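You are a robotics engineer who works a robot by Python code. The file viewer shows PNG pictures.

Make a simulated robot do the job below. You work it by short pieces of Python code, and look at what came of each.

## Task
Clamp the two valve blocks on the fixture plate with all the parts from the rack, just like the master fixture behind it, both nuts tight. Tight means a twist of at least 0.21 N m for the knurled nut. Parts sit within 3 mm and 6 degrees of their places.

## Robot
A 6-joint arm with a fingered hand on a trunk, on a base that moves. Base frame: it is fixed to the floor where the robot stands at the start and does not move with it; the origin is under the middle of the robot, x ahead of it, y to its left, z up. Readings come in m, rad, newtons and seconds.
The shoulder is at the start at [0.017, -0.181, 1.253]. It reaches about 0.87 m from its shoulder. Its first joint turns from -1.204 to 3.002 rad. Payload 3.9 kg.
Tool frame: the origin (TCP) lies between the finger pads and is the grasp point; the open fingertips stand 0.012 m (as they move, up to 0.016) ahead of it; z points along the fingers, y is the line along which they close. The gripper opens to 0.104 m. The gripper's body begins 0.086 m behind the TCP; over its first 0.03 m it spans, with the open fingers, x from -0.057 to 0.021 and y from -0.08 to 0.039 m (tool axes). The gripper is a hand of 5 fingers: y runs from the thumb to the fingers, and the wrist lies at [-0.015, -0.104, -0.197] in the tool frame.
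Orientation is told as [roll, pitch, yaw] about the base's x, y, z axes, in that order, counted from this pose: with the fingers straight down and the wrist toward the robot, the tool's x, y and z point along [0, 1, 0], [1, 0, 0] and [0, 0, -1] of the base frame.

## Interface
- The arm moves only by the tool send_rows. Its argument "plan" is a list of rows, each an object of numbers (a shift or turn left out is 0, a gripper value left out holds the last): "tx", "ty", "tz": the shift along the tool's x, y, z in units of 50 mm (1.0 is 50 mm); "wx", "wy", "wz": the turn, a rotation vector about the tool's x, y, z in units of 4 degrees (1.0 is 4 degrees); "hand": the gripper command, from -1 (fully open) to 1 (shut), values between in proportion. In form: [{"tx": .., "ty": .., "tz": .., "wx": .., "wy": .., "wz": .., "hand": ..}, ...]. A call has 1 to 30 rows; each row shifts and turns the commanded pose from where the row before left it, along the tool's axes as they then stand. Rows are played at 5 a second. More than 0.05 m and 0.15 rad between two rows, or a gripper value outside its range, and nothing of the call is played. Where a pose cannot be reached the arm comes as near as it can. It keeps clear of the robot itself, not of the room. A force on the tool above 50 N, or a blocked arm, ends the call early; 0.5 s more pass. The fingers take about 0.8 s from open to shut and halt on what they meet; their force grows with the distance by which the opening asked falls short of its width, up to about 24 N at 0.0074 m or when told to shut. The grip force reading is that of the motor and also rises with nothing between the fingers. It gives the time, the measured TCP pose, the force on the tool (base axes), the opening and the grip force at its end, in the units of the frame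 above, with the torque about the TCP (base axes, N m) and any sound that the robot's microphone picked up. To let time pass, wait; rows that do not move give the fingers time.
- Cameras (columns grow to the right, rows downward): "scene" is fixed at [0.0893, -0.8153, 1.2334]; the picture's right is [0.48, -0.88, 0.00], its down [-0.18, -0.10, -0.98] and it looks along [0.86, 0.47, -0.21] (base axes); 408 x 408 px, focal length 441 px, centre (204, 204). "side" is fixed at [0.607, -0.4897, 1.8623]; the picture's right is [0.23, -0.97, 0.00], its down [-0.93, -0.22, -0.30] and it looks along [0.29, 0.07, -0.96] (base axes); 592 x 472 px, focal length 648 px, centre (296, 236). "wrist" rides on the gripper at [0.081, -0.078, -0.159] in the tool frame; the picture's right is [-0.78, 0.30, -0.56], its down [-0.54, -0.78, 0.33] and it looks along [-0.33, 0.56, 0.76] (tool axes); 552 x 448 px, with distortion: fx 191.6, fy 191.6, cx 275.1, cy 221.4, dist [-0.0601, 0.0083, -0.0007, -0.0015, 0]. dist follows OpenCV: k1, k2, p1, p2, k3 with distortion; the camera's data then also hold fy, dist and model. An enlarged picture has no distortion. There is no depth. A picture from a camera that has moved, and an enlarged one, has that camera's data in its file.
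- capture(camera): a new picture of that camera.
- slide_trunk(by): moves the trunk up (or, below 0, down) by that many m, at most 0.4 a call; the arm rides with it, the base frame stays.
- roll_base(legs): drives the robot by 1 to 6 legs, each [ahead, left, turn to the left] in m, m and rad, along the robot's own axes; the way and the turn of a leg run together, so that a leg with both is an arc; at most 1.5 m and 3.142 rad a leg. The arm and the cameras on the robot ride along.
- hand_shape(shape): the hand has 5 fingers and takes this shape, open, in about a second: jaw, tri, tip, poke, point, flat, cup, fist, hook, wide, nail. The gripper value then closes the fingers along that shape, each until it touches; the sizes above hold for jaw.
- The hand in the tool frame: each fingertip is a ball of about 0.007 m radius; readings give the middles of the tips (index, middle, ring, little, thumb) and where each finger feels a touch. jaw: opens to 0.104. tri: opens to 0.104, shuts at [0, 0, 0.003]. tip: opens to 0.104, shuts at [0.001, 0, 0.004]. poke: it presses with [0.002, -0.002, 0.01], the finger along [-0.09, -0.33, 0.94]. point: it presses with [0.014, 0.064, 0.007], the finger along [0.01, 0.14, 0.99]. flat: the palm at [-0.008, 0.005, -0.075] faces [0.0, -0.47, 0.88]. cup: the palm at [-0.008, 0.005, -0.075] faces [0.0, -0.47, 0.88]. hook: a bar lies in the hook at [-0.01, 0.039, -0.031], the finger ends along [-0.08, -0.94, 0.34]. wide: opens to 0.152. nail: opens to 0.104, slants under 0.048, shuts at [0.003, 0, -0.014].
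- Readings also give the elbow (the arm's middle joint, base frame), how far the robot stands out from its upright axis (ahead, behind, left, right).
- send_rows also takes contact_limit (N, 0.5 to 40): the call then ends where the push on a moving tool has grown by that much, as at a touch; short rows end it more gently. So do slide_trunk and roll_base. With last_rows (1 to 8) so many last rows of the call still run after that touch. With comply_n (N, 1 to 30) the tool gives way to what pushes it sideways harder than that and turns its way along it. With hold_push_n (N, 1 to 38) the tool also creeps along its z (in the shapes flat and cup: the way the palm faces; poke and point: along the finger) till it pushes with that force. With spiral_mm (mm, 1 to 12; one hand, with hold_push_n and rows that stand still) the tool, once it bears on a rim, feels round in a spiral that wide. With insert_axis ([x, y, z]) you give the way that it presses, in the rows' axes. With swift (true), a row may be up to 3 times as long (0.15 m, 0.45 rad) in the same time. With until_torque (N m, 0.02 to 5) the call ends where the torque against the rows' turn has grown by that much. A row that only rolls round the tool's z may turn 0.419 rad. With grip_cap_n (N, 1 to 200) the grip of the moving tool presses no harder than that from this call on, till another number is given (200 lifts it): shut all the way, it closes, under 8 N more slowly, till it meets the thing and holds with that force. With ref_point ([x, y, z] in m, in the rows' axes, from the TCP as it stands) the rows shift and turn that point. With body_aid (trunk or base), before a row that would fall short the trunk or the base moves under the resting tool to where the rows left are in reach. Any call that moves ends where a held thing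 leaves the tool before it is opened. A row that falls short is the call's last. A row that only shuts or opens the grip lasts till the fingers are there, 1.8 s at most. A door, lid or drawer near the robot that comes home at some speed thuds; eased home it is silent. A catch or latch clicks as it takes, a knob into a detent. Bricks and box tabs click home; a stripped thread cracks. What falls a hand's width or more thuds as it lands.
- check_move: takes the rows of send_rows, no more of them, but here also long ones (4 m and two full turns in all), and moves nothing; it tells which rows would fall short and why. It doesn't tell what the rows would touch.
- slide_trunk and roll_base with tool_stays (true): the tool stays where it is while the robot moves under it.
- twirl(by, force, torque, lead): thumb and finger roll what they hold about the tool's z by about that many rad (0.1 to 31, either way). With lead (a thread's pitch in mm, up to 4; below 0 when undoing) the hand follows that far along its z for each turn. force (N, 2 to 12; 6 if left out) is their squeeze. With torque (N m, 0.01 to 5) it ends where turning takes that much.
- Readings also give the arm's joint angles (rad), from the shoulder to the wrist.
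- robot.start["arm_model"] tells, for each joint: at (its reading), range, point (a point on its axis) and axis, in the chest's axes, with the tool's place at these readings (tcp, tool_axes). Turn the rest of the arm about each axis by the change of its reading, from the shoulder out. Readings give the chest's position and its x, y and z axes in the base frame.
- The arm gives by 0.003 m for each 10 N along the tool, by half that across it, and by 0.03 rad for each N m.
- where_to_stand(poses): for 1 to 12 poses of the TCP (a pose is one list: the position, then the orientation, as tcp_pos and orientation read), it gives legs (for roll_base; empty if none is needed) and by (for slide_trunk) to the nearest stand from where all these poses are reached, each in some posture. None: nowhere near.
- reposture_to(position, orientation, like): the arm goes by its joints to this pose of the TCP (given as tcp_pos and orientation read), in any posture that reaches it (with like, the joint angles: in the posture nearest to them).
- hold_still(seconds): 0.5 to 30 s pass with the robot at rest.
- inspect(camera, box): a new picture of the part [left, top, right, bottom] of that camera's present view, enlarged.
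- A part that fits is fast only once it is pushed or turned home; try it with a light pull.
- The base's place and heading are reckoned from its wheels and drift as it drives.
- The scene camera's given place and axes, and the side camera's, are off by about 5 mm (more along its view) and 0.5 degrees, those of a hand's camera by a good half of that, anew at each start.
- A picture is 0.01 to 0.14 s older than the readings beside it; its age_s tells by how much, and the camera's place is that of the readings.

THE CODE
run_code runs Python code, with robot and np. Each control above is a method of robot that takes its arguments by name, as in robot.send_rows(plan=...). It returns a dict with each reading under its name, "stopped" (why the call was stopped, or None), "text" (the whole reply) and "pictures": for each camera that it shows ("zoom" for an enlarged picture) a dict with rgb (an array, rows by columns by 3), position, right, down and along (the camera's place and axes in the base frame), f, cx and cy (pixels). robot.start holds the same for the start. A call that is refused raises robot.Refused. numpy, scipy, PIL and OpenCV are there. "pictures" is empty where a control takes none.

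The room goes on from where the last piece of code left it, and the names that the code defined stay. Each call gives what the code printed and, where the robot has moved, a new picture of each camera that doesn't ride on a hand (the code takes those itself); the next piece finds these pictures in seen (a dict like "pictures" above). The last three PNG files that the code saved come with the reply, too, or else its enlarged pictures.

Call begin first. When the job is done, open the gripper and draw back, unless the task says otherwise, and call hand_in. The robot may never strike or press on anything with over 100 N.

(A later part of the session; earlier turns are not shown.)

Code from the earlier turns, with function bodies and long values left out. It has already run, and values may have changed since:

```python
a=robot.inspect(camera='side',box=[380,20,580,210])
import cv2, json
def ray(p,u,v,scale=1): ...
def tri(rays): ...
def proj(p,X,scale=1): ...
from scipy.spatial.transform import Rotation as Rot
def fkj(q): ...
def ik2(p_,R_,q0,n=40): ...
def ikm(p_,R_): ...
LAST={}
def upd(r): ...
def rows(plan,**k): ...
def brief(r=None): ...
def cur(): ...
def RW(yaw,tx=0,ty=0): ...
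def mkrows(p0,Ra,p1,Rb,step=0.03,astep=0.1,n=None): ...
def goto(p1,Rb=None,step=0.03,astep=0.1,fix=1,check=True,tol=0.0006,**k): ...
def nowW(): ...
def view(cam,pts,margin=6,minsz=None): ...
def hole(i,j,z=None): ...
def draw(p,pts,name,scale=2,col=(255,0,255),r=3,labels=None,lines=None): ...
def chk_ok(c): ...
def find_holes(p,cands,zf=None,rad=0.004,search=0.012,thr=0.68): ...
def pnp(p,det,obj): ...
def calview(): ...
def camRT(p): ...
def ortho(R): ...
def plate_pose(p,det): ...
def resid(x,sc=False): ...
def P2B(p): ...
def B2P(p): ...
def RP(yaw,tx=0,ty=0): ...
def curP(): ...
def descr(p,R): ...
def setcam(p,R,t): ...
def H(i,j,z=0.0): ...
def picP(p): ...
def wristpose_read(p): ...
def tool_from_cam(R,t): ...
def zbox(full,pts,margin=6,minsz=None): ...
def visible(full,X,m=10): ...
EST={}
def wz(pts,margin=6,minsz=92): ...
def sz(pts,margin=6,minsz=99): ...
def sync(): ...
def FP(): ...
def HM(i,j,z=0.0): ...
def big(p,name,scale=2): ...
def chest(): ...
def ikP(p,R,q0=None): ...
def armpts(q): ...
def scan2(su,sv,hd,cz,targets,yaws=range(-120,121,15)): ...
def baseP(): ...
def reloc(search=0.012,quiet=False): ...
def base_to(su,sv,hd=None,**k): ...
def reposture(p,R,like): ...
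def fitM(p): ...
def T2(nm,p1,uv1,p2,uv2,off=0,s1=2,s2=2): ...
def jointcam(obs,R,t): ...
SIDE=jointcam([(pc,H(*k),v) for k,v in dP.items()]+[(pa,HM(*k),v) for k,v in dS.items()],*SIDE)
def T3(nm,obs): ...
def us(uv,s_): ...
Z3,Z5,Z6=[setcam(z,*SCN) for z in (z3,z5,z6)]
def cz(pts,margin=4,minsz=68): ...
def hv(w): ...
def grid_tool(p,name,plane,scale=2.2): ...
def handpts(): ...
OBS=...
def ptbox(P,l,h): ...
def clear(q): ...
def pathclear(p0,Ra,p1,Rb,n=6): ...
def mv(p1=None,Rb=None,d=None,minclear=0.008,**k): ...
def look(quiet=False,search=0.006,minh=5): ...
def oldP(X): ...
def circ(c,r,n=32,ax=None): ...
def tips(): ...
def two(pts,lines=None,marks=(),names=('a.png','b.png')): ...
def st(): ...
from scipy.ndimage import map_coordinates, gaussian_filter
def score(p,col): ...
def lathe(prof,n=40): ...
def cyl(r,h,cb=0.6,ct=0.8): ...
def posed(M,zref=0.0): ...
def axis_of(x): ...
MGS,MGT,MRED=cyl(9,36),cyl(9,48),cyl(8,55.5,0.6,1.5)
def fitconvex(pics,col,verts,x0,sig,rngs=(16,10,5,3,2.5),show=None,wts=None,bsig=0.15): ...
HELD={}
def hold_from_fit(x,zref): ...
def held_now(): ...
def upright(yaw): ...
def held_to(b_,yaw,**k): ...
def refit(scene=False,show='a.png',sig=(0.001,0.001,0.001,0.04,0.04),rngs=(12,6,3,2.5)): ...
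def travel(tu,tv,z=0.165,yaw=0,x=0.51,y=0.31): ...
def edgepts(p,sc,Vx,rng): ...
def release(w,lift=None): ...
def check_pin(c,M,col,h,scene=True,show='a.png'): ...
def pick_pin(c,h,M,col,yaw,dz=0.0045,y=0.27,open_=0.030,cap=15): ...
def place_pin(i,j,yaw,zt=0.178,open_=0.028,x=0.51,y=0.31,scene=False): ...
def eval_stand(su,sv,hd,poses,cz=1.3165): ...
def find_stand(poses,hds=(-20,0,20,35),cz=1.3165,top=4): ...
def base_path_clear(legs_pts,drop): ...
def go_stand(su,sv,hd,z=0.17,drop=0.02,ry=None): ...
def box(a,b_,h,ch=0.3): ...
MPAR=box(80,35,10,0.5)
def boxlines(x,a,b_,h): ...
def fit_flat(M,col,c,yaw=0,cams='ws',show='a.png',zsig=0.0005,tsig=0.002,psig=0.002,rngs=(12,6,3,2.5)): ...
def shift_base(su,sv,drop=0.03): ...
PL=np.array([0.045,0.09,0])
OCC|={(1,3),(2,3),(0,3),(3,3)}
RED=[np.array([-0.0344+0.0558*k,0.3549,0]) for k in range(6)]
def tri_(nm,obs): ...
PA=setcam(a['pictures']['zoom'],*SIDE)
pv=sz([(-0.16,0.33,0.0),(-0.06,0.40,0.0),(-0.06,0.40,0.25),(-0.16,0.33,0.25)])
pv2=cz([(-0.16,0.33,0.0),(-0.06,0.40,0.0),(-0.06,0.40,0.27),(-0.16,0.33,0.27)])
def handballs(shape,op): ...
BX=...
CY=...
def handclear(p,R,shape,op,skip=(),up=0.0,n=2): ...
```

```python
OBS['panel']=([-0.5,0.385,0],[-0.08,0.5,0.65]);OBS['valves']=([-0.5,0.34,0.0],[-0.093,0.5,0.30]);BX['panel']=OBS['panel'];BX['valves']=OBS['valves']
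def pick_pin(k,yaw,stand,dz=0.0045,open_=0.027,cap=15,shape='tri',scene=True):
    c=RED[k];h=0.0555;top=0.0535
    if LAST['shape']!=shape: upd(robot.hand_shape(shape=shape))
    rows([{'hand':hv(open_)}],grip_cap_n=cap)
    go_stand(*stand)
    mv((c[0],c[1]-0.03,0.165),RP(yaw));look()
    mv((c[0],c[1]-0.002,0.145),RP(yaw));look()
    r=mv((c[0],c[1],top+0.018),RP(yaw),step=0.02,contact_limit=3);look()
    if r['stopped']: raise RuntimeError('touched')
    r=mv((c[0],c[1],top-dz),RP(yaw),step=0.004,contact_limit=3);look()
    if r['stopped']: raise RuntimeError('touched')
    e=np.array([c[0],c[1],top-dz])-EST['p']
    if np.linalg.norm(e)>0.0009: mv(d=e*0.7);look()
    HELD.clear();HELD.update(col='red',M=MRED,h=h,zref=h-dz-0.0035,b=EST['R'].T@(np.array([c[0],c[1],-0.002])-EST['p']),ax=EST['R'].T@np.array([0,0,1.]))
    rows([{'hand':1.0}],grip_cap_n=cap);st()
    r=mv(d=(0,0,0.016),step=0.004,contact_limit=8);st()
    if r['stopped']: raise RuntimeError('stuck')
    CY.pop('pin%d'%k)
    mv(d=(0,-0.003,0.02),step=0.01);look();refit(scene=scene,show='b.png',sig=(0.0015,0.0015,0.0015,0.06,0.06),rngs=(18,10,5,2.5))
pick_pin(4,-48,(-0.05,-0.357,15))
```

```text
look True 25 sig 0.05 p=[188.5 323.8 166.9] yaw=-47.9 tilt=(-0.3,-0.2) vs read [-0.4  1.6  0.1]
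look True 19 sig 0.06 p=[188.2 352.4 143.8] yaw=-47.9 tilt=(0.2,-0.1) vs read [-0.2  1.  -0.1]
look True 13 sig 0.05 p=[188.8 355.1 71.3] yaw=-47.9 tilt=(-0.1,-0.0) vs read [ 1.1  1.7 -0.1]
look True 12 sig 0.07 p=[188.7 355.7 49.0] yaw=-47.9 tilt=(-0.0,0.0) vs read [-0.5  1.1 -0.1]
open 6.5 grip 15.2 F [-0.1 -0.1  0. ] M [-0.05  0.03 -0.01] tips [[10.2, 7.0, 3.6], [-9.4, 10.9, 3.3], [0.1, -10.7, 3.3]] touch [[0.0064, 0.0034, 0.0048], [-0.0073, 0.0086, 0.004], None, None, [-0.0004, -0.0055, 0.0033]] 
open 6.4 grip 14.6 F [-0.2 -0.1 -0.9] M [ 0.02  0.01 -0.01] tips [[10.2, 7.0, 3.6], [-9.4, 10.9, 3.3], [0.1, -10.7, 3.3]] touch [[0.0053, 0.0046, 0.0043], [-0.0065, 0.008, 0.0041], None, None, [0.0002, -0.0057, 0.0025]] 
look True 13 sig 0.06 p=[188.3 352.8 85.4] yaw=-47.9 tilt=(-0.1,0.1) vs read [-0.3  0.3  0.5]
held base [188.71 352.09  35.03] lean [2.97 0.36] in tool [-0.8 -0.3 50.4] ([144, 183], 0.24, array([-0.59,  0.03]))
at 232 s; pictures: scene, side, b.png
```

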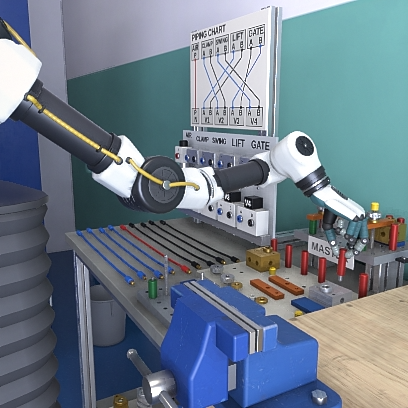

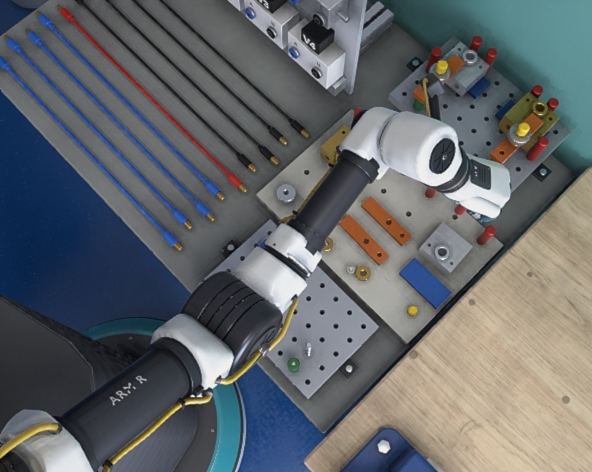

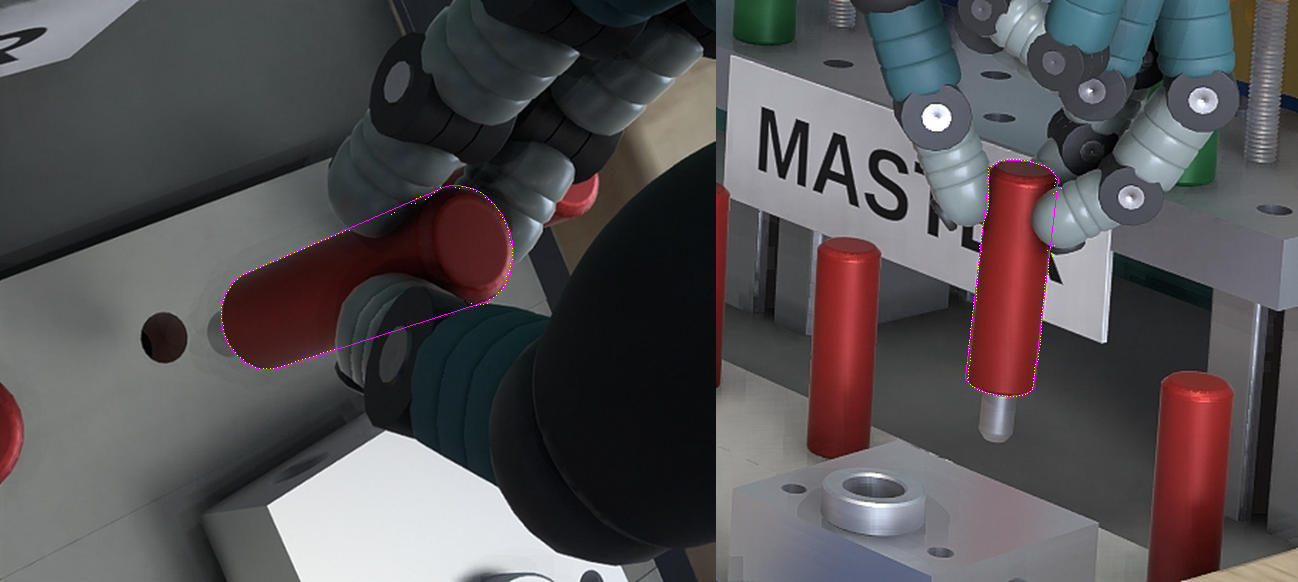

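```python
BX['parL']=([0.005,0.0725,0],[0.085,0.1075,0.010])
def place_pin(i,j,yaw,stand,open_=0.026,scene=False):
    T_=H(i,j)
    mv((EST['p'][0],EST['p'][1]-0.012,0.14))
    mv((EST['p'][0],EST['p'][1]-0.03,0.18))
    go_stand(*stand,z=0.18,drop=0.068)
    mv((T_[0],T_[1],0.178),RP(yaw));look();refit()
    print('room',handclear(T_+[0,0,0.051],upright(yaw),LAST['shape'],open_*1000,up=0.1))
    held_to(T_+[0,0,0.075],yaw);look();refit()
    held_to(T_+[0,0,0.020],yaw,step=0.014);look();refit()
    for k in range(3):
        b_,ax=held_now();tip=b_-0.0145*ax
        if np.hypot(*(tip-T_)[:2])<0.0010 and np.degrees(np.hypot(*ax[:2]))<1.0: break
        e=(T_-tip)*0.3;held_to(T_+[-e[0],-e[1],0.0185],yaw);look();refit(scene=scene)
    else:
        b_,ax=held_now();tip=b_-0.0145*ax
        if np.hypot(*(tip-T_)[:2])>0.0016: raise RuntimeError('not aligned')
    r=mv(d=(0.7*(T_[0]-tip[0]),0.7*(T_[1]-tip[1]),-(b_[2]-0.0145)),step=0.002,contact_limit=4)
    if not r['stopped']: r=mv(d=(0,0,-0.0175),step=0.002,contact_limit=5)
    st();look();refit(scene=scene);b_,ax=held_now()
    if b_[2]>0.0015: raise RuntimeError('not seated')
    release(open_)
    mv(d=(0,0,0.03),step=0.01);look()
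    x_=check_pin(T_,HELD['M'],HELD['col'],HELD['h'],scene=scene,show='c.png');OCC.add((i,j));CY['red%d%d'%(i,j)]=(T_[0],T_[1],0.008,0.0555)
    mv((T_[0],T_[1],0.17))
SL=find_stand([(H(1,4,0.05),0),(H(1,4,0.18),0),(H(0,2,0.05),0),(H(0,2,0.18),0),(H(2,4,0.18),0)],hds=(15,));print(SL)
place_pin(1,4,0,SL[0][1:4])
```

```text
[(0.405, -0.261, -0.539, 15.0, 0.42, 0.117), (0.397, -0.277, -0.482, 15.0, 0.41, 0.116), (0.363, -0.168, -0.577, 15.0, 0.38, 0.118), (0.337, -0.091, -0.556, 15.0, 0.35, 0.117)]
base [-0.257 -0.538 14.451] p=[-117.3 26.1 180.9] yaw=-30.5 tilt=(0.4,0.1)
look True 29 sig 0.14 p=[31.4 120.1 176.1] yaw=0.2 tilt=(0.0,0.0) vs read [-1.5 -0.4 -0.1]
held base [ 35.43 118.66 125.79] lean [-1.53  4.1 ] in tool [-4.1 -1.4 50.3] ([143], 0.15, array([-0.49]))
room [(29.1, 'parL', 0), (31.4, 'nut2', 13)]
look True 29 sig 0.09 p=[27.2 117.2 126.8] yaw=-0.3 tilt=(-4.2,1.6) vs read [ 0.4 -0.6  1.1]
held base [ 30.   119.37  75.96] lean [ 0.16 -0.36] in tool [-4.2 -1.6 50.8] ([142], 0.26, array([-0.41]))
look True 25 sig 0.07 p=[27.1 118.1 69.5] yaw=-0.2 tilt=(-3.9,1.2) vs read [-0.8  0.5  1.2]
held base [ 30.13 119.99  18.7 ] lean [-0.09  0.01] in tool [-4.1 -1.6 50.7] ([143], 0.26, array([-0.38]))
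STOPPED: stopped in row 4: the force on the tool changed by as much as was asked; the commanded pose now lies on the row's line, as far along as the tool got p=[27.4 118.6 64.3] yaw=-0.2 tilt=(-4.0,1.3) F [ 0.3 -0.4  0. ]
open 4.9 grip 15.0 F [ 0.3 -0.4  0. ] M [ 0.   -0.02  0.01] tips [[7.6, 6.9, 4.2], [-10.0, 11.1, 3.8], [-0.9, -10.1, 2.7]] touch [[0.0057, 0.0045, 0.0043], [-0.0075, 0.0081, 0.0039], None, None, [-0.0014, -0.0063, 0.0028]] 
look True 25 sig 0.07 p=[26.8 118.9 64.8] yaw=-0.2 tilt=(-4.1,1.2) vs read [-1.6 -0.2  1.3]
held base [ 29.79 121.61  14.15] lean [ 0.07 -1.14] in tool [-4.1 -0.9 50.6] ([138], 0.34, array([-0.4]))
Traceback (most recent call last):
  File "code51", line 27, in <module>
    place_pin(1,4,0,SL[0][1:4])
    ~~~~~~~~~^^^^^^^^^^^^^^^^^^
  File "code51", line 21, in place_pin
    if b_[2]>0.0015: raise RuntimeError('not seated')
                     ^^^^^^^^^^^^^^^^^^^^^^^^^^^^^^^^
RuntimeError: not seated
at 244 s; pictures: scene, side, a.png
```

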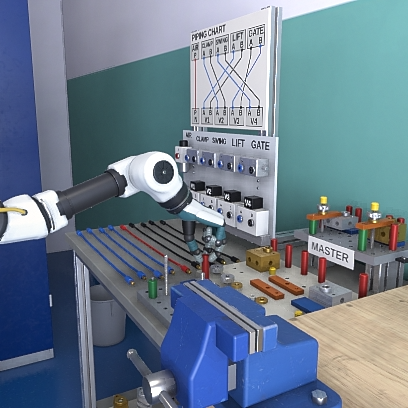

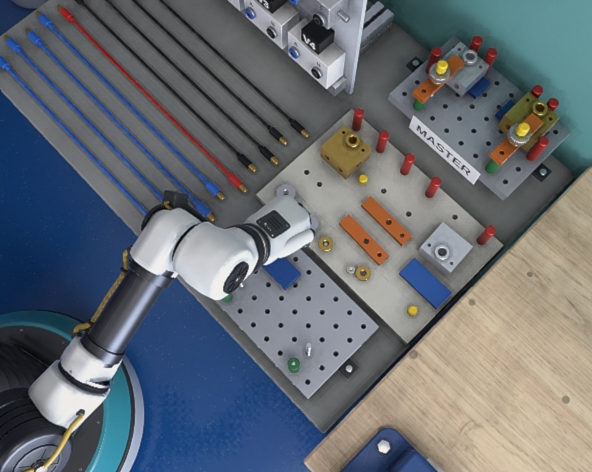

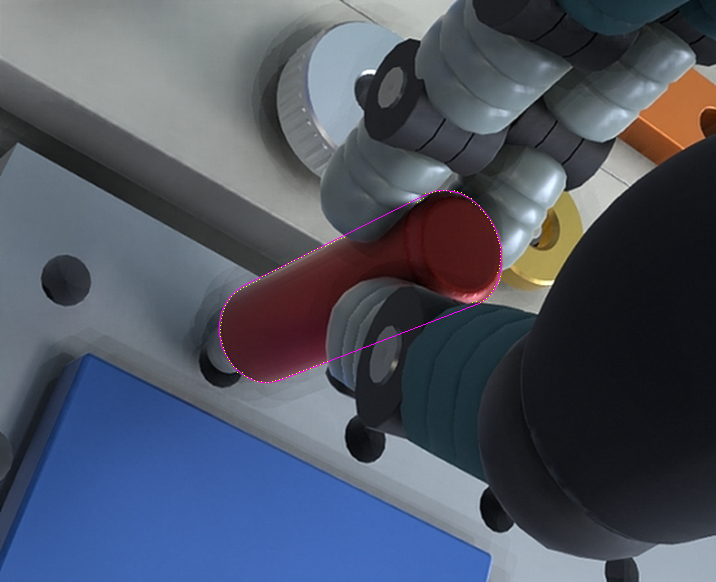

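```python
def insert_pin(i,j,yaw,open_=0.026,scene=False,tries=3):
    T_=H(i,j)
    for t_ in range(tries):
        for k in range(4):
            b_,ax=held_now();tip=b_-0.0145*ax
            if b_[2]>0.0155 and np.hypot(*(tip-T_)[:2])<0.0009 and np.degrees(np.hypot(*ax[:2]))<1.0: break
            e=(T_-tip)*0.3;held_to(T_+[-e[0],-e[1],0.0175],yaw);look(quiet=True);refit(scene=scene)
        b_,ax=held_now();tip=b_-0.0145*ax
        if np.hypot(*(tip-T_)[:2])>0.0016: raise RuntimeError('not aligned')
        r=mv(d=(0.7*(T_[0]-tip[0]),0.7*(T_[1]-tip[1]),-(b_[2]-0.0145)),step=0.002,contact_limit=4)
        if not r['stopped']: r=mv(d=(0,0,-0.0175),step=0.002,contact_limit=5)
        st();look(quiet=True);refit(scene=scene);b_,ax=held_now()
        if 0.0015<b_[2]<0.0115:
            r=mv(d=(0,0,-b_[2]-0.002),step=0.002,contact_limit=7);st();look(quiet=True);refit(scene=scene);b_,ax=held_now()
        if b_[2]<0.0015: break
        if b_[2]<0.0115: raise RuntimeError('jammed')
        mv(d=(0,0,0.003));look(quiet=True);refit(scene=scene)
    else: raise RuntimeError('not seated')
    release(open_)
    mv(d=(0,0,0.03),step=0.01);look()
    x_=check_pin(T_,HELD['M'],HELD['col'],HELD['h'],scene=scene,show='c.png');OCC.add((i,j));CY['red%d%d'%(i,j)]=(T_[0],T_[1],0.008,0.0555)
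    mv((T_[0],T_[1],0.17))
mv(d=(0,0,0.003));look();refit()
insert_pin(1,4,0)
```

```text
look True 25 sig 0.07 p=[26.5 119.0 66.7] yaw=-0.2 tilt=(-4.1,1.2) vs read [-2.3  0.1 -0. ]
held base [ 29.41 121.94  16.08] lean [ 0.2 -1.4] in tool [-4.  -0.7 50.7] ([141], 0.34, array([-0.37]))
held base [ 29.09 120.15  18.11] lean [0.29 0.4 ] in tool [-4.  -0.8 50.6] ([139], 0.34, array([-0.36]))
held base [ 29.17 119.98  18.08] lean [0.24 0.19] in tool [-4.  -0.8 50.7] ([136], 0.28, array([-0.45]))
open 5.3 grip 14.9 F [-1.1  0.2  4.7] M [ 0.01 -0.01  0.02] tips [[8.7, 5.9, 4.5], [-10.0, 11.1, 3.8], [-0.9, -10.1, 2.7]] touch [[0.0037, 0.0038, 0.0046], [-0.0085, 0.0079, 0.0044], None, None, [-0.0016, -0.0056, 0.0031]] 
held base [ 30.22 119.68   0.15] lean [0.41 0.66] in tool [-4.1 -1.1 50.5] ([145], 0.47, array([-1.]))
open 25.8 grip 0.1 F [-0.1 -0.2  0.4] M [ 0.    0.   -0.01] tips [[9.7, 20.6, 4.1], [-8.8, 20.0, 3.9], [-0.5, -20.2, 3.1]] touch None 
look True 25 sig 0.08 p=[26.4 118.1 77.5] yaw=0.0 tilt=(-2.7,1.1) vs read [-0.6  0.2 -0.7]
pin at [ 30.34 119.91   0.34] lean [ 0.12 -0.07] ([180], 0.27, array([-0.55]))
at 253 s; pictures: scene, side, a.png, c.png
```

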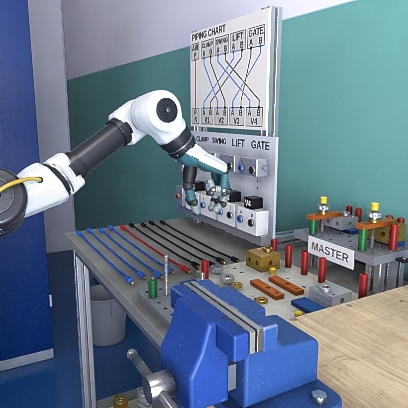

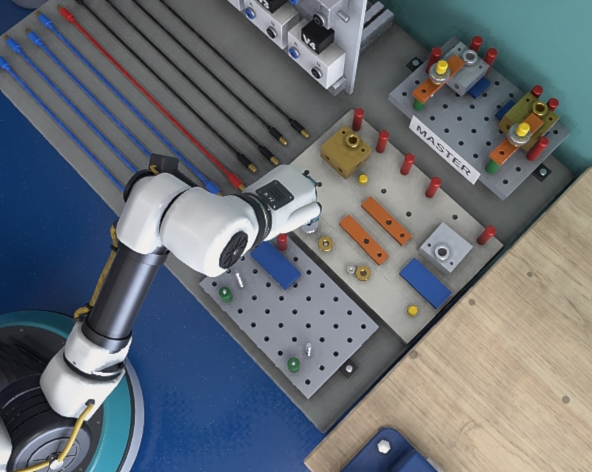

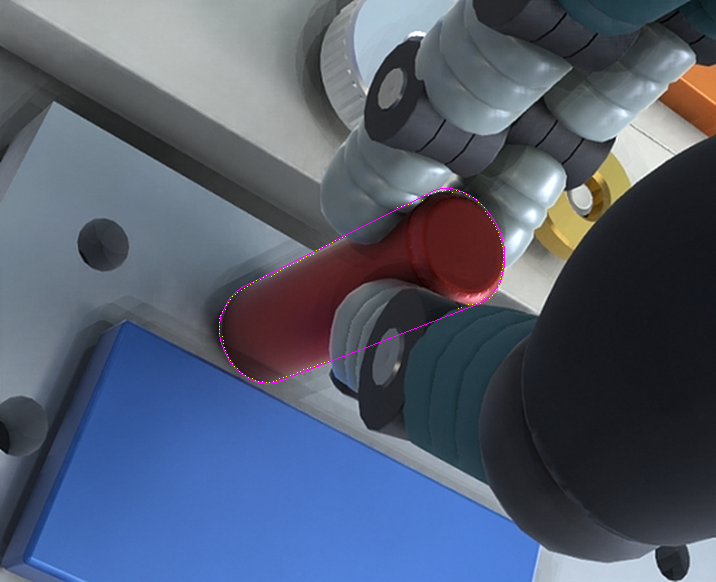

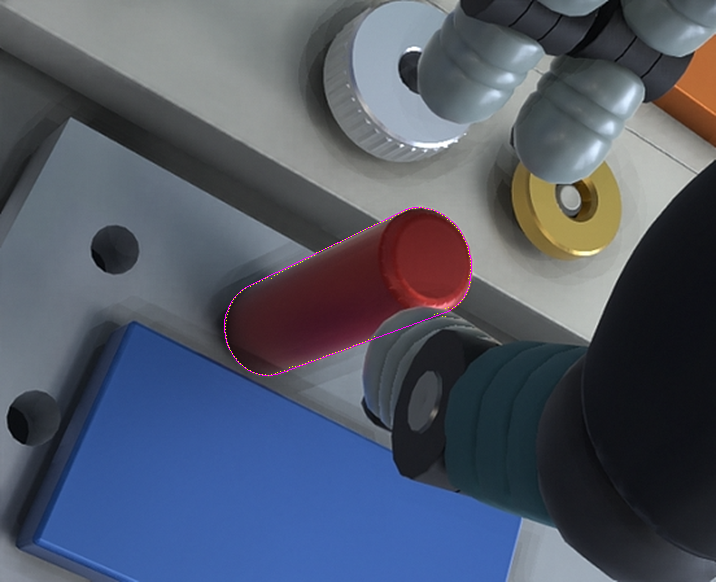

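```python
MRED=cyl(8,55,0.6,1.5)
print(find_stand([(RED[5]+[0,0,0.049],-25),(RED[5]+[0,0,0.15],-25)],hds=(15,)))
print(handclear(RED[5]+[0,0,0.049],RP(-25),'tip',27,skip=('pin5',),up=0.12))
pick_pin(5,-25,(-0.01,-0.357,15),shape='tip',cap=12)
```

```text
[(0.265, 0.006, -0.357, 15.0, 0.28, 0.082), (0.259, -0.025, -0.357, 15.0, 0.27, 0.084), (0.253, -0.041, -0.357, 15.0, 0.27, 0.086), (0.243, -0.056, -0.357, 15.0, 0.26, 0.088)]
[(16.0, 'alu', 0), (20.3, 'mplate', 10)]
base [-0.26  -0.537 14.388] p=[-115.6 29.0 169.8] yaw=-0.3 tilt=(-0.1,-0.2)
base [-0.01  -0.353 14.961] p=[128.2 210.6 168.0] yaw=0.1 tilt=(-0.1,-0.1)
look True 13 sig 0.19 p=[243.7 324.4 165.1] yaw=-24.8 tilt=(0.2,0.0) vs read [-0.9  1.6 -0. ]
look True 13 sig 0.15 p=[244.3 353.4 144.5] yaw=-25.0 tilt=(0.1,-0.0) vs read [-0.8  1.4 -0.3]
look True 13 sig 0.08 p=[244.9 354.4 71.8] yaw=-25.0 tilt=(-0.1,0.0) vs read [-1.8  0.8  0.1]
look True 13 sig 0.07 p=[244.6 355.7 48.9] yaw=-25.0 tilt=(-0.0,0.0) vs read [-1.3  1.1  0.4]
open 14.1 grip 11.9 F [ 0.1 -0.1  0.4] M [ 0.05 -0.02  0.02] tips [[1.6, 10.5, 4.0], [-9.4, -4.5, -49.3], [0.4, -14.4, 1.7]] touch [[0.0007, 0.0055, 0.0034], None, None, None, [-0.0009, -0.01, 0.0019]] 
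open 11.5 grip 12.0 F [-0.  -0.4 -2.1] M [-0.04  0.    0.02] tips [[1.6, 10.0, 4.1], [-8.6, -2.9, -59.2], [0.4, -15.0, 2.4]] touch [[-0.0005, 0.006, 0.0035], None, None, None, [-0.001, -0.0083, 0.0027]] 
look True 13 sig 0.09 p=[244.5 352.7 84.8] yaw=-25.0 tilt=(-0.1,0.0) vs read [-1.4  0.6  0.5]
held base [244.87 350.92  34.97] lean [ 0.52 -0.47] in tool [-1.1 -1.5 49.9] ([164, 183], 0.23, array([-0.18, -0.18]))
at 271 s; pictures: scene, side, b.png
```

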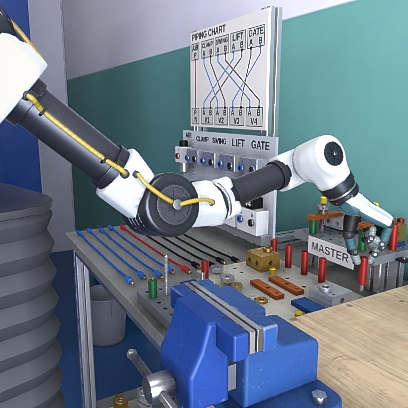

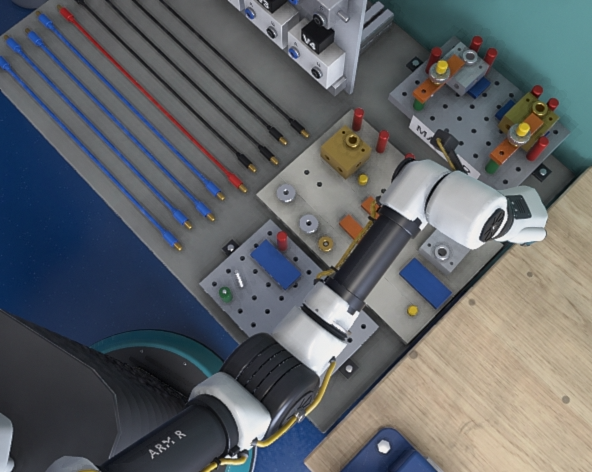

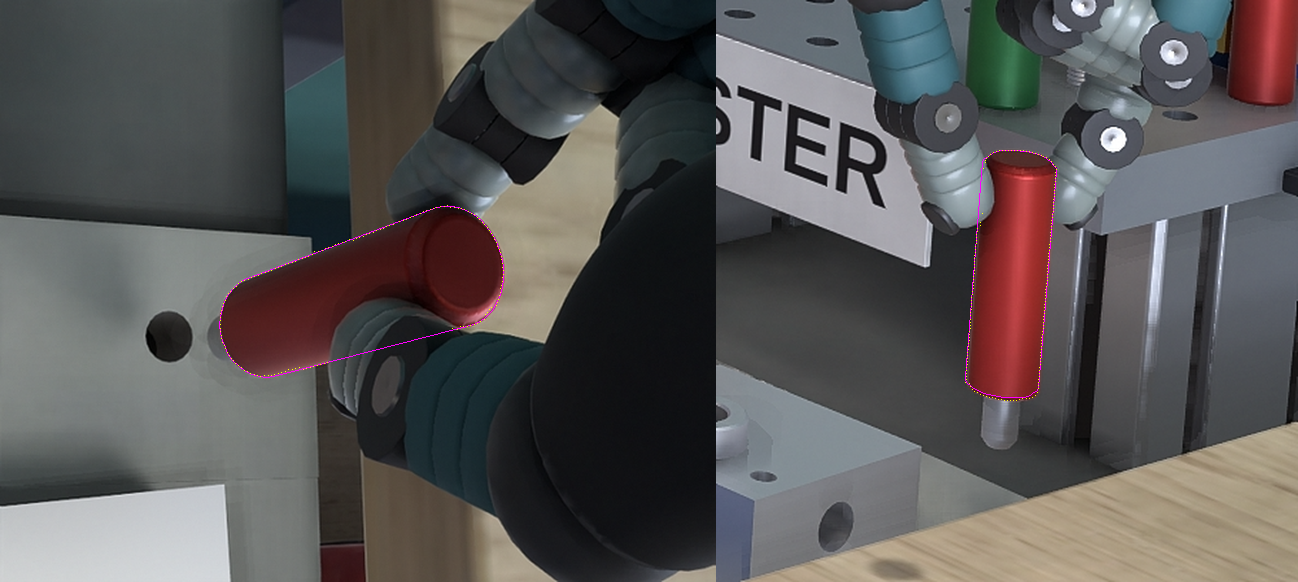

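```python
HELD['h']=0.055
def place_pin(i,j,yaw,stand,open_=0.026,scene=False):
    T_=H(i,j)
    mv((EST['p'][0],EST['p'][1]-0.012,0.14))
    mv((EST['p'][0],EST['p'][1]-0.03,0.18))
    go_stand(*stand,z=0.18,drop=0.068)
    mv((T_[0],T_[1],0.178),RP(yaw));look(quiet=True);refit(rngs=(18,10,5,2.5),sig=(0.0015,0.0015,0.0015,0.06,0.06));st()
    room=handclear(T_+[0,0,0.051],upright(yaw),LAST['shape'],open_*1000,up=0.1);print('room',room)
    if room[0][0]<2: raise RuntimeError('no room')
    held_to(T_+[0,0,0.078],yaw);look(quiet=True);refit()
    held_to(T_+[0,0,0.019],yaw,step=0.014);look();refit()
    insert_pin(i,j,yaw,open_,scene)
place_pin(2,4,0,(-0.20,-0.47,15))
```

```text
base [-0.198 -0.473 15.11 ] p=[-60.3 94.6 180.4] yaw=-24.9 tilt=(-0.1,0.0)
held base [ 61.97 117.81 128.72] lean [0.68 0.06] in tool [-0.5 -2.  49. ] ([166], 0.18, array([-0.68]))
open 11.1 grip 12.5 F [-0.7 -0.3 -0.4] M [0.   0.   0.01] tips [[1.6, 10.0, 4.1], [-8.3, -3.4, -58.9], [0.9, -14.1, 2.8]] touch [[0.0002, 0.0056, 0.0035], None, None, None, [-0.0017, -0.0088, 0.0025]] 
room [(20.6, 'red14', 0), (30.5, 'parL', 0)]
held base [ 60.   120.44  77.59] lean [-0.66 -0.99] in tool [-1.4 -1.6 49.3] ([166], 0.15, array([-0.64]))
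look True 24 sig 0.07 p=[58.9 122.6 67.9] yaw=0.2 tilt=(0.9,-0.2) vs read [ 1.5  1.3 -0.5]
held base [ 60.01 119.51  18.88] lean [0.1  0.95] in tool [-0.9 -2.4 49.1] ([166], 0.28, array([-0.68]))
open 12.5 grip 11.9 F [ 0.5 -0.   3.6] M [ 0.01  0.03 -0.02] tips [[0.9, 9.1, 3.2], [-7.6, -1.3, -58.1], [0.8, -14.5, 2.1]] touch [[-0.0002, 0.0048, 0.0029], None, None, None, [-0.0009, -0.0096, 0.0031]] 
held base [ 59.7  120.2    1.27] lean [0.77 0.8 ] in tool [-0.7 -2.7 48.5] ([149], 0.28, array([-0.2]))
open 28.1 grip 0.0 F [-0.   0.1  0.4] M [ 0.   -0.04  0.01] tips [[0.0, 20.6, 4.3], [-8.5, -4.1, -47.8], [0.0, -20.6, 2.9]] touch None 
look True 23 sig 0.08 p=[58.7 123.1 76.8] yaw=0.1 tilt=(0.8,-0.3) vs read [ 0.3  1.1 -0.2]
pin at [ 60.23 120.41   0.28] lean [ 0.5  -0.05] ([150], 0.21, array([-0.13]))
at 288 s; pictures: scene, side, a.png, c.png
```

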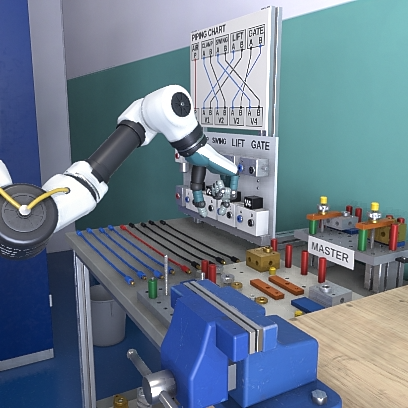

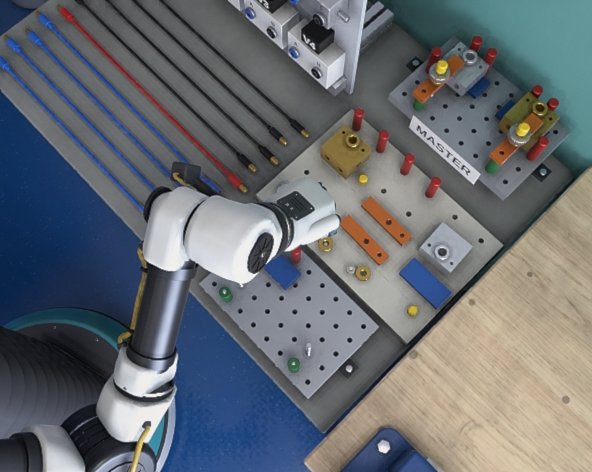

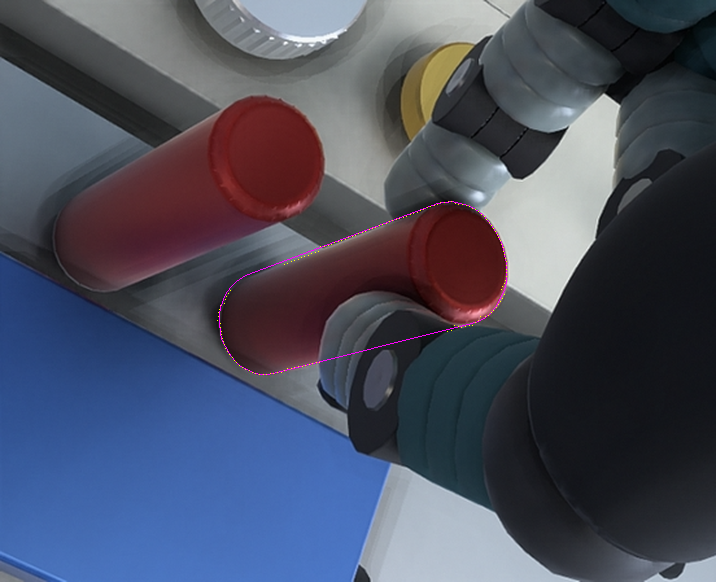

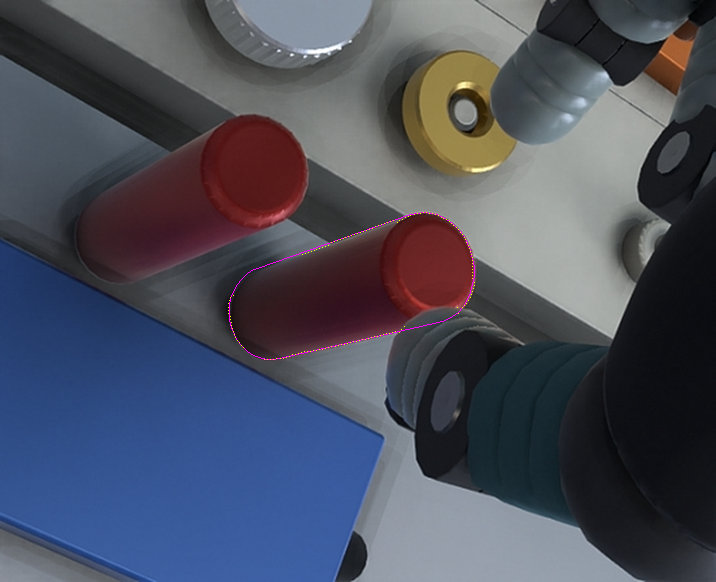

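```python
print([(y,handclear(RED[3]+[0,0,0.049],RP(y),'tip',27,skip=('pin3',),up=0.12)) for y in (-30,-45,-55)])
pick_pin(3,-45,(-0.09,-0.358,15),shape='tip',cap=12);HELD['h']=0.055
place_pin(0,2,0,(-0.22,-0.53,15))
```

```text
[(-30, [(3.7, 'mplate', 10), (19.0, 'mstrapR', 18)]), (-45, [(7.2, 'mplate', 10), (17.0, 'mstrapR', 10)]), (-55, [(10.9, 'mplate', 10), (17.5, 'mstrapR', 11)])]
base [-0.094 -0.354 15.158] p=[45.2 208.4 170.0] yaw=0.1 tilt=(0.2,0.1)
look True 30 sig 0.04 p=[133.3 324.1 164.6] yaw=-45.0 tilt=(-0.2,-0.0) vs read [ 0.  -1.4  0.3]
look True 25 sig 0.04 p=[133.0 354.7 144.8] yaw=-45.0 tilt=(0.1,-0.1) vs read [ 0.3  0.6 -0.1]
look True 19 sig 0.02 p=[132.0 354.1 70.9] yaw=-45.0 tilt=(0.0,-0.1) vs read [ 0.6 -0.6  0.1]
look True 17 sig 0.02 p=[132.8 354.4 49.3] yaw=-45.0 tilt=(0.1,-0.0) vs read [-0.8  0.8  0.5]
open 11.9 grip 11.4 F [-0.2  0.2  0.1] M [-0.03 -0.01  0.04] tips [[1.9, 12.3, 4.0], [-8.6, -3.4, -52.8], [-1.4, -12.9, 3.1]] touch [[0.0011, 0.0082, 0.0037], None, None, None, [0.0012, -0.0074, 0.0031]] 
open 12.2 grip 12.6 F [ 0.4  0.3 -1.1] M [0.01 0.02 0.01] tips [[1.9, 12.3, 4.0], [-8.8, -3.8, -58.3], [0.0, -11.6, 1.7]] touch [[0.0022, 0.0089, 0.0042], None, None, None, [0.0011, -0.0075, 0.0031]] 
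look True 20 sig 0.03 p=[133.7 352.3 85.1] yaw=-45.0 tilt=(0.0,-0.0) vs read [ 0.4 -0.4 -1. ]
held base [132.3  352.75  34.49] lean [2.49 1.  ] in tool [ 1.3 -0.7 50.6] ([167, 184], 0.32, array([-0.15, -0.42]))
base [-0.221 -0.524 15.154] p=[-80.1 39.8 181.7] yaw=-29.9 tilt=(0.1,0.2)
held base [ -3.25  58.12 128.36] lean [1.58 2.31] in tool [ 2.4 -0.7 50.5] ([130], 0.22, array([0.05]))
open 12.1 grip 12.0 F [-0.6  0.3 -0.9] M [0.01 0.03 0.01] tips [[1.9, 12.3, 4.0], [-8.8, -3.8, -58.3], [1.3, -12.2, 2.7]] touch [[0.0012, 0.0087, 0.0034], None, None, None, [0.002, -0.0076, 0.0033]] 
room [(14.3, 'stud1', 21), (26.8, 'red14', 16)]
held base [ 0.8  61.02 76.74] lean [-0.11 -0.44] in tool [ 2.4 -0.8 50.2] ([121], 0.22, array([0.07]))
look True 16 sig 0.09 p=[1.7 57.8 69.6] yaw=0.0 tilt=(-1.9,-1.2) vs read [ 0.1  1.4 -0.9]
held base [ 0.17 58.51 19.47] lean [0.47 0.27] in tool [ 2.6 -0.9 50.1] ([166], 0.25, array([-0.51]))
held base [-0.15 60.72 18.06] lean [-0.16  0.1 ] in tool [ 2.6 -0.9 50.2] ([167], 0.28, array([-0.55]))
open 12.9 grip 11.9 F [-0.2  0.3  4.7] M [-0.05  0.03  0.03] tips [[0.6, 11.3, 3.3], [-8.8, -3.8, -58.3], [1.6, -12.2, 3.3]] touch [[0.0005, 0.0084, 0.0029], None, None, None, [0.0011, -0.0062, 0.003]] 
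held base [ 0.29 60.06  0.52] lean [-0.08 -0.68] in tool [ 1.7 -0.7 49.6] ([167], 0.4, array([-0.14]))
open 27.8 grip 0.1 F [ 0.1 -0.1  0.2] M [ 0.01 -0.02 -0.01] tips [[0.1, 20.6, 3.6], [-8.6, -3.5, -48.4], [-0.6, -21.0, 2.7]] touch None 
look True 21 sig 0.07 p=[0.5 58.4 77.8] yaw=0.1 tilt=(-2.1,-1.8) vs read [0.1 0.8 0.7]
pin at [ 0.31 60.06  0.38] lean [0.44 0.21] ([200], 0.44, array([-0.41]))
at 322 s; pictures: scene, side, b.png, a.png, c.png
```

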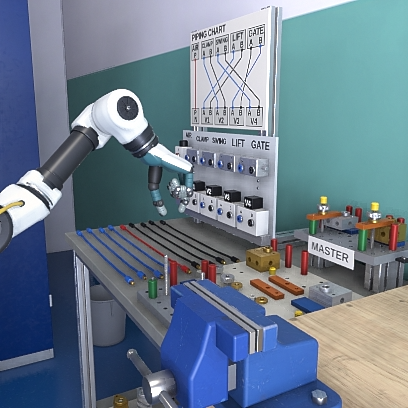

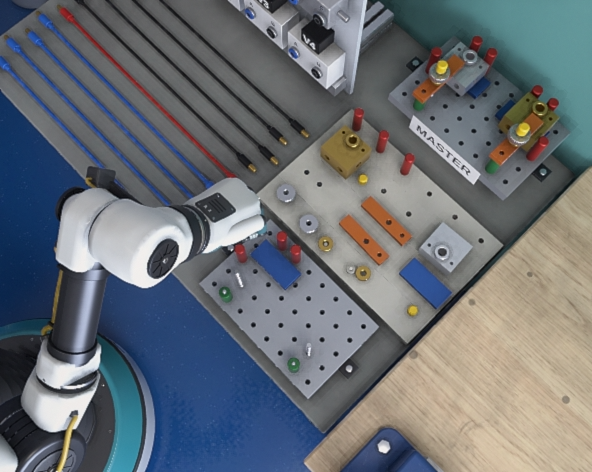

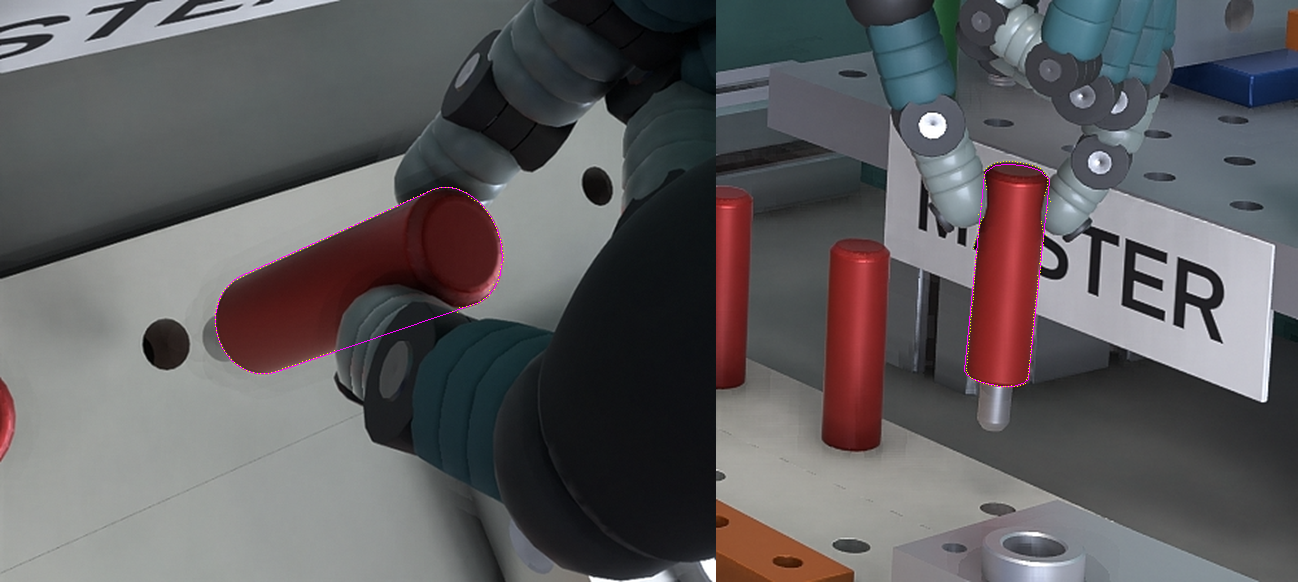

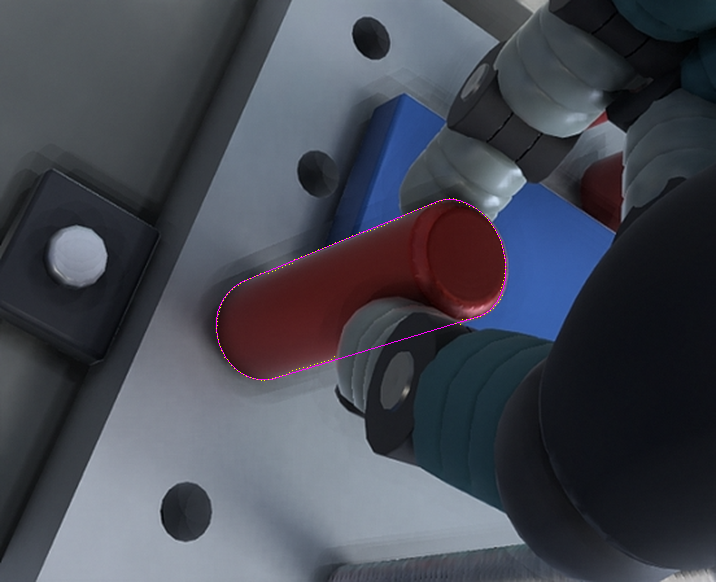

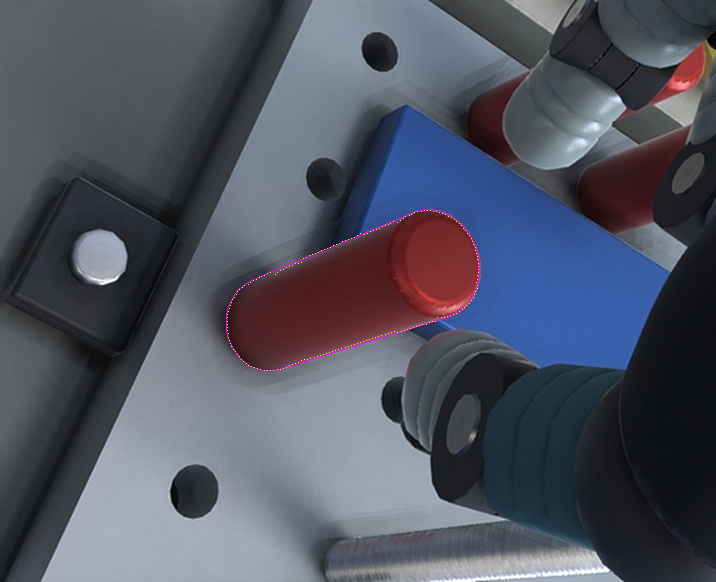

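```python
AL=np.array([0.0383,0.0838,0.010]);BR=np.array([0.1717,0.0838,0.010])
for yw in (90,-90):
    for dv in (0,0.004):
        for z in (0.031,0.035): print('put',yw,dv,z,handclear((AL[0],AL[1]+dv,z),RP(yw),'tri',68,up=0.1,n=3))
AR=np.array([0.2143,0.2984,-0.002])
for yw in (92,-88): print('pick',yw,handclear((AR[0],AR[1],0.021),RP(yw),'tri',70,up=0.1,n=3,skip=('alu','aboss')))
print(find_stand([(AR+[0,0,0.023],92),(AR+[0,0,0.15],92)],hds=(10,20,30,40)))
print(find_stand([(AR+[0,0,0.023],-88),(AR+[0,0,0.15],-88)],hds=(0,10,20,30)))
print(find_stand([(AL+[0,0,0.023],-90),(AL+[0,0,0.15],-90)],hds=(-20,-10,0,10,20)))
print(find_stand([(AL+[0,0,0.023],90),(AL+[0,0,0.15],90)],hds=(20,35)))
pa_=sz([AR+[-0.045,-0.04,0],AR+[0.045,0.04,0.03],AR+[-0.045,0.04,0],AR+[0.045,-0.04,0]]);draw(pa_,[],'a.png',2,lines=boxlines(np.r_[AR,0,0,np.radians(2.3)],60,56,26))
```

```text
put 90 0 0.031 [(-0.9, 'red14', 20), (0.0, 'red02', 7), (8.1, 'red24', 21)]
put 90 0 0.035 [(0.0, 'red02', 7), (3.1, 'red14', 20), (10.6, 'red24', 21)]
put 90 0.004 0.031 [(-1.0, 'red14', 20), (3.3, 'red02', 9), (6.7, 'red24', 21)]
put 90 0.004 0.035 [(3.0, 'red14', 20), (3.3, 'red02', 9), (9.5, 'red24', 21)]
put -90 0 0.031 [(5.0, 'stud1', 26), (8.5, 'red02', 0), (9.5, 'parL', 7)]
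put -90 0 0.035 [(5.0, 'stud1', 26), (8.5, 'red02', 0), (13.5, 'parL', 7)]
put -90 0.004 0.031 [(8.9, 'stud1', 26), (9.5, 'parL', 7), (12.4, 'red02', 0)]
put -90 0.004 0.035 [(8.9, 'stud1', 26), (12.4, 'red02', 0), (13.5, 'parL', 7)]
pick 92 [(19.3, 'bench', 2), (48.4, 'mplate', 28), (52.4, 'mstrapR', 29)]
pick -88 [(12.7, 'bench', 15), (65.5, 'cap2', 25), (85.4, 'mplate', 12)]
[]
[(0.093, -0.056, -0.357, 20.0, 0.11, 0.096), (0.087, -0.035, -0.357, 20.0, 0.11, 0.094), (0.058, -0.014, -0.36, 20.0, 0.08, 0.096), (0.047, 0.02, -0.357, 20.0, 0.07, 0.094)]
[(0.277, -0.464, -0.357, -20.0, 0.3, 0.123), (0.263, -0.485, -0.357, -20.0, 0.28, 0.125), (0.256, -0.444, -0.357, -20.0, 0.28, 0.12), (0.237, -0.43, -0.384, -20.0, 0.26, 0.125)]
[(0.407, -0.156, -0.434, 20.0, 0.43, 0.077), (0.352, -0.232, -0.461, 20.0, 0.37, 0.095), (0.34, -0.047, -0.562, 35.0, 0.37, 0.086), (0.231, 0.019, -0.516, 35.0, 0.38, 0.021)]
at 322 s; pictures: a.png
```

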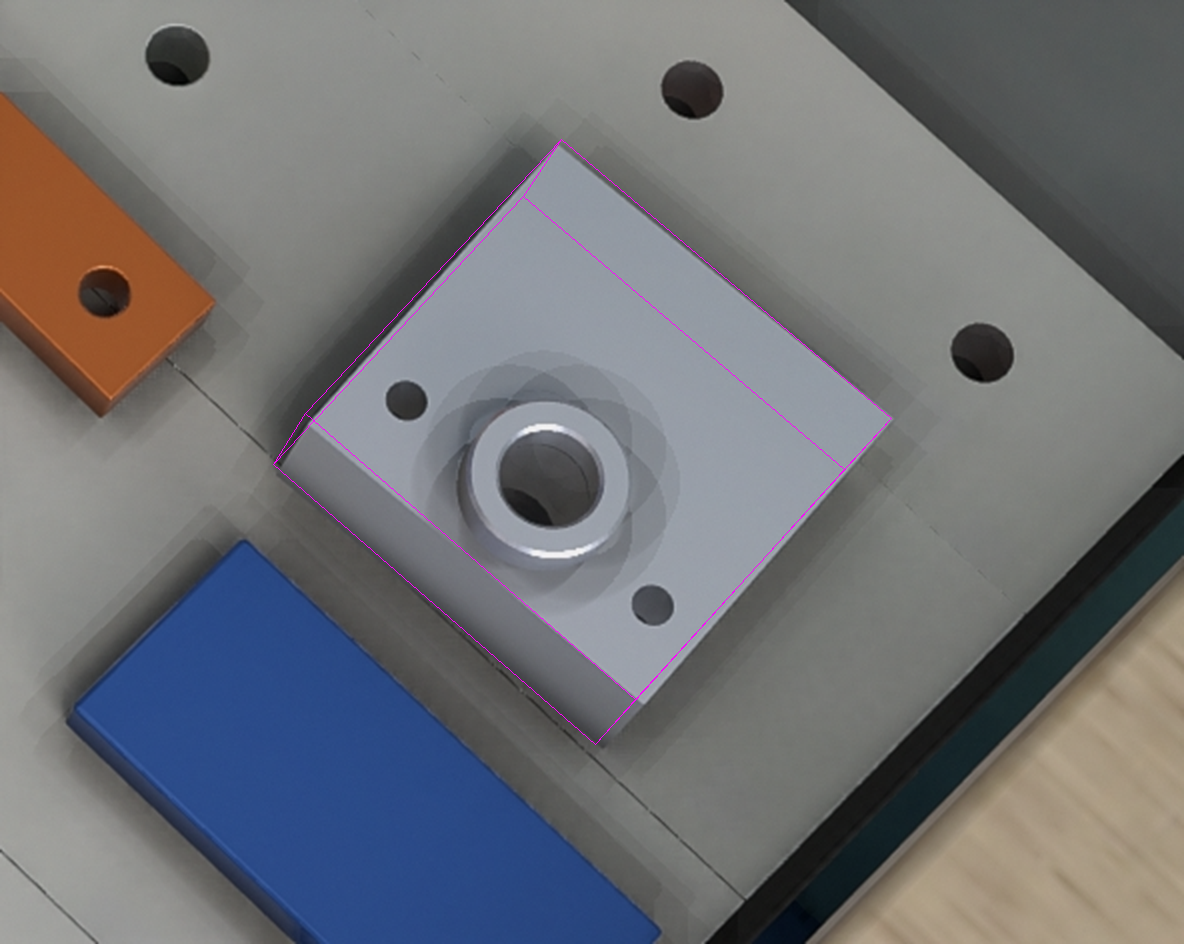

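```python
_edge_col=edgepts
def edgepts(p,sc,Vx,rng):
    if sc is not None: return _edge_col(p,sc,Vx,rng)
    return wire_edges(p,Vx,None,rng)
def wire_edges(p,Vx,segs,rng,thr=0.3):
    if '_lg' not in p: p['_lg']=np.sqrt(gaussian_filter(p['rgb'].astype(float),(0.6,0.6,0))+8)
    lg=p['_lg'];uv=proj(p,Vx)
    if segs is None:
        if len(Vx)==8:   # a box: every edge of a face that looks at the camera
            faces=[(0,3,2,1),(4,5,6,7),(0,1,5,4),(1,2,6,5),(2,3,7,6),(3,0,4,7)];c=Vx.mean(0);segs=set()
            for f in faces:
                m=Vx[list(f)].mean(0);n=(m-c)/np.linalg.norm(m-c);d=p['position']-m
                if n@d/np.linalg.norm(d)>0.03: segs|={tuple(sorted((f[k],f[(k+1)%4]))) for k in range(4)}
        else:
            hi_=cv2.convexHull(uv.astype(np.float32),returnPoints=False)[:,0];segs=list(zip(hi_,np.roll(hi_,-1)))
    P=[];N=[];I=[];cc=uv.mean(0)
    for a_,b_ in segs:
        d=uv[b_]-uv[a_];L=np.linalg.norm(d)
        if L<1e-3: continue
        n=np.array([d[1],-d[0]])/L
        if n@((uv[a_]+uv[b_])/2-cc)<0: n=-n
        m=max(1,int(L/4))
        for t in (np.arange(m)+0.5)/m: P.append(uv[a_]+d*t);N.append(n);I.append((a_,b_,t))
    P,N,I=np.array(P),np.array(N),np.array(I);ts=np.arange(-rng-1.5,rng+1.51,0.5);T_=np.c_[-N[:,1],N[:,0]]
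    C=0
    for k in (-2,-1,0,1,2):
        xy=P[:,None,:]+ts[None,:,None]*N[:,None,:]+k*T_[:,None,:]
        C=C+np.stack([map_coordinates(lg[...,c_],[xy[...,1],xy[...,0]],order=1,cval=np.nan) for c_ in range(3)],-1)/5
    Gd=np.zeros(C.shape[:2]);Gd[:,2:-2]=np.linalg.norm(C[:,4:]-C[:,:-4],axis=2);oP=[];ok=[]
    for k in range(len(P)):
        g=Gd[k]
        if np.isnan(g).any(): continue
        ii=[i for i in range(3,len(ts)-3) if g[i]>thr and g[i]>=g[i-1] and g[i]>g[i+1]]
        if not ii: continue
        i=max(ii,key=lambda i:np.sqrt(g[i])*np.exp(-0.5*(ts[i]/(rng*0.7))**2))
        oP.append(P[k]+(ts[i]+0.25*(g[i-1]-g[i+1])/(g[i-1]-2*g[i]+g[i+1]-1e-9))*N[k]);ok.append(k)
    return np.array(oP).reshape(-1,2),N[ok],I[ok]
_score=score
def score(p,col): return None if col is None else _score(p,col)
def box8(a,b_,h): return np.array([[-a/2,-b_/2,0],[a/2,-b_/2,0],[a/2,b_/2,0],[-a/2,b_/2,0],[-a/2,-b_/2,h],[a/2,-b_/2,h],[a/2,b_/2,h],[-a/2,b_/2,h]])/1000
MAL,MBR=box8(60,56,26),box8(60,56,38)
xA=fit_flat(MAL,None,AR,yaw=182.3,cams='s',show='b.png',rngs=(5,3,2))
upd(robot.hand_shape(shape='tri'));rows([{'hand':hv(0.072)}])
go_stand(-0.05,-0.357,20)
Ro=Rot.from_rotvec([0,0,xA[5]]).as_matrix();gp=xA[:3]+Ro@[0,0.005,0];gp[2]=0.023;gyaw=np.degrees(xA[5])-270
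print(gp,gyaw)
mv((gp[0],gp[1]-0.03,0.16),RP(-45))
mv((gp[0],gp[1]-0.02,0.13),RP(gyaw));look()
mv((gp[0],gp[1],0.055),RP(gyaw));look()
xA2=fit_flat(MAL,None,xA[:3],yaw=np.degrees(xA[5]),cams='w',show='a.png',rngs=(6,3,2))
```

```text
at [214.97 298.06  -1.98] tilt [-0.06  0.  ] yaw 183.39 ([280], 0.05, array([0.2]))
base [-0.049 -0.366 20.021] p=[37.8 216.0 168.7] yaw=4.9 tilt=(-0.2,0.1)
[0.2153 0.2931 0.023 ] -86.61278594960794
look True 24 sig 0.14 p=[215.3 272.8 129.3] yaw=-86.5 tilt=(-0.0,-0.3) vs read [ 1.7  1.5 -0. ]
look True 20 sig 0.11 p=[215.9 293.9 54.6] yaw=-86.9 tilt=(0.1,0.1) vs read [-0.6  1.   0.5]
at [214.73 297.85  -1.84] tilt [-0.11 -0.04] yaw 183.36 ([365], 0.07, array([0.03]))
at 334 s; pictures: scene, side, b.png, a.png
```

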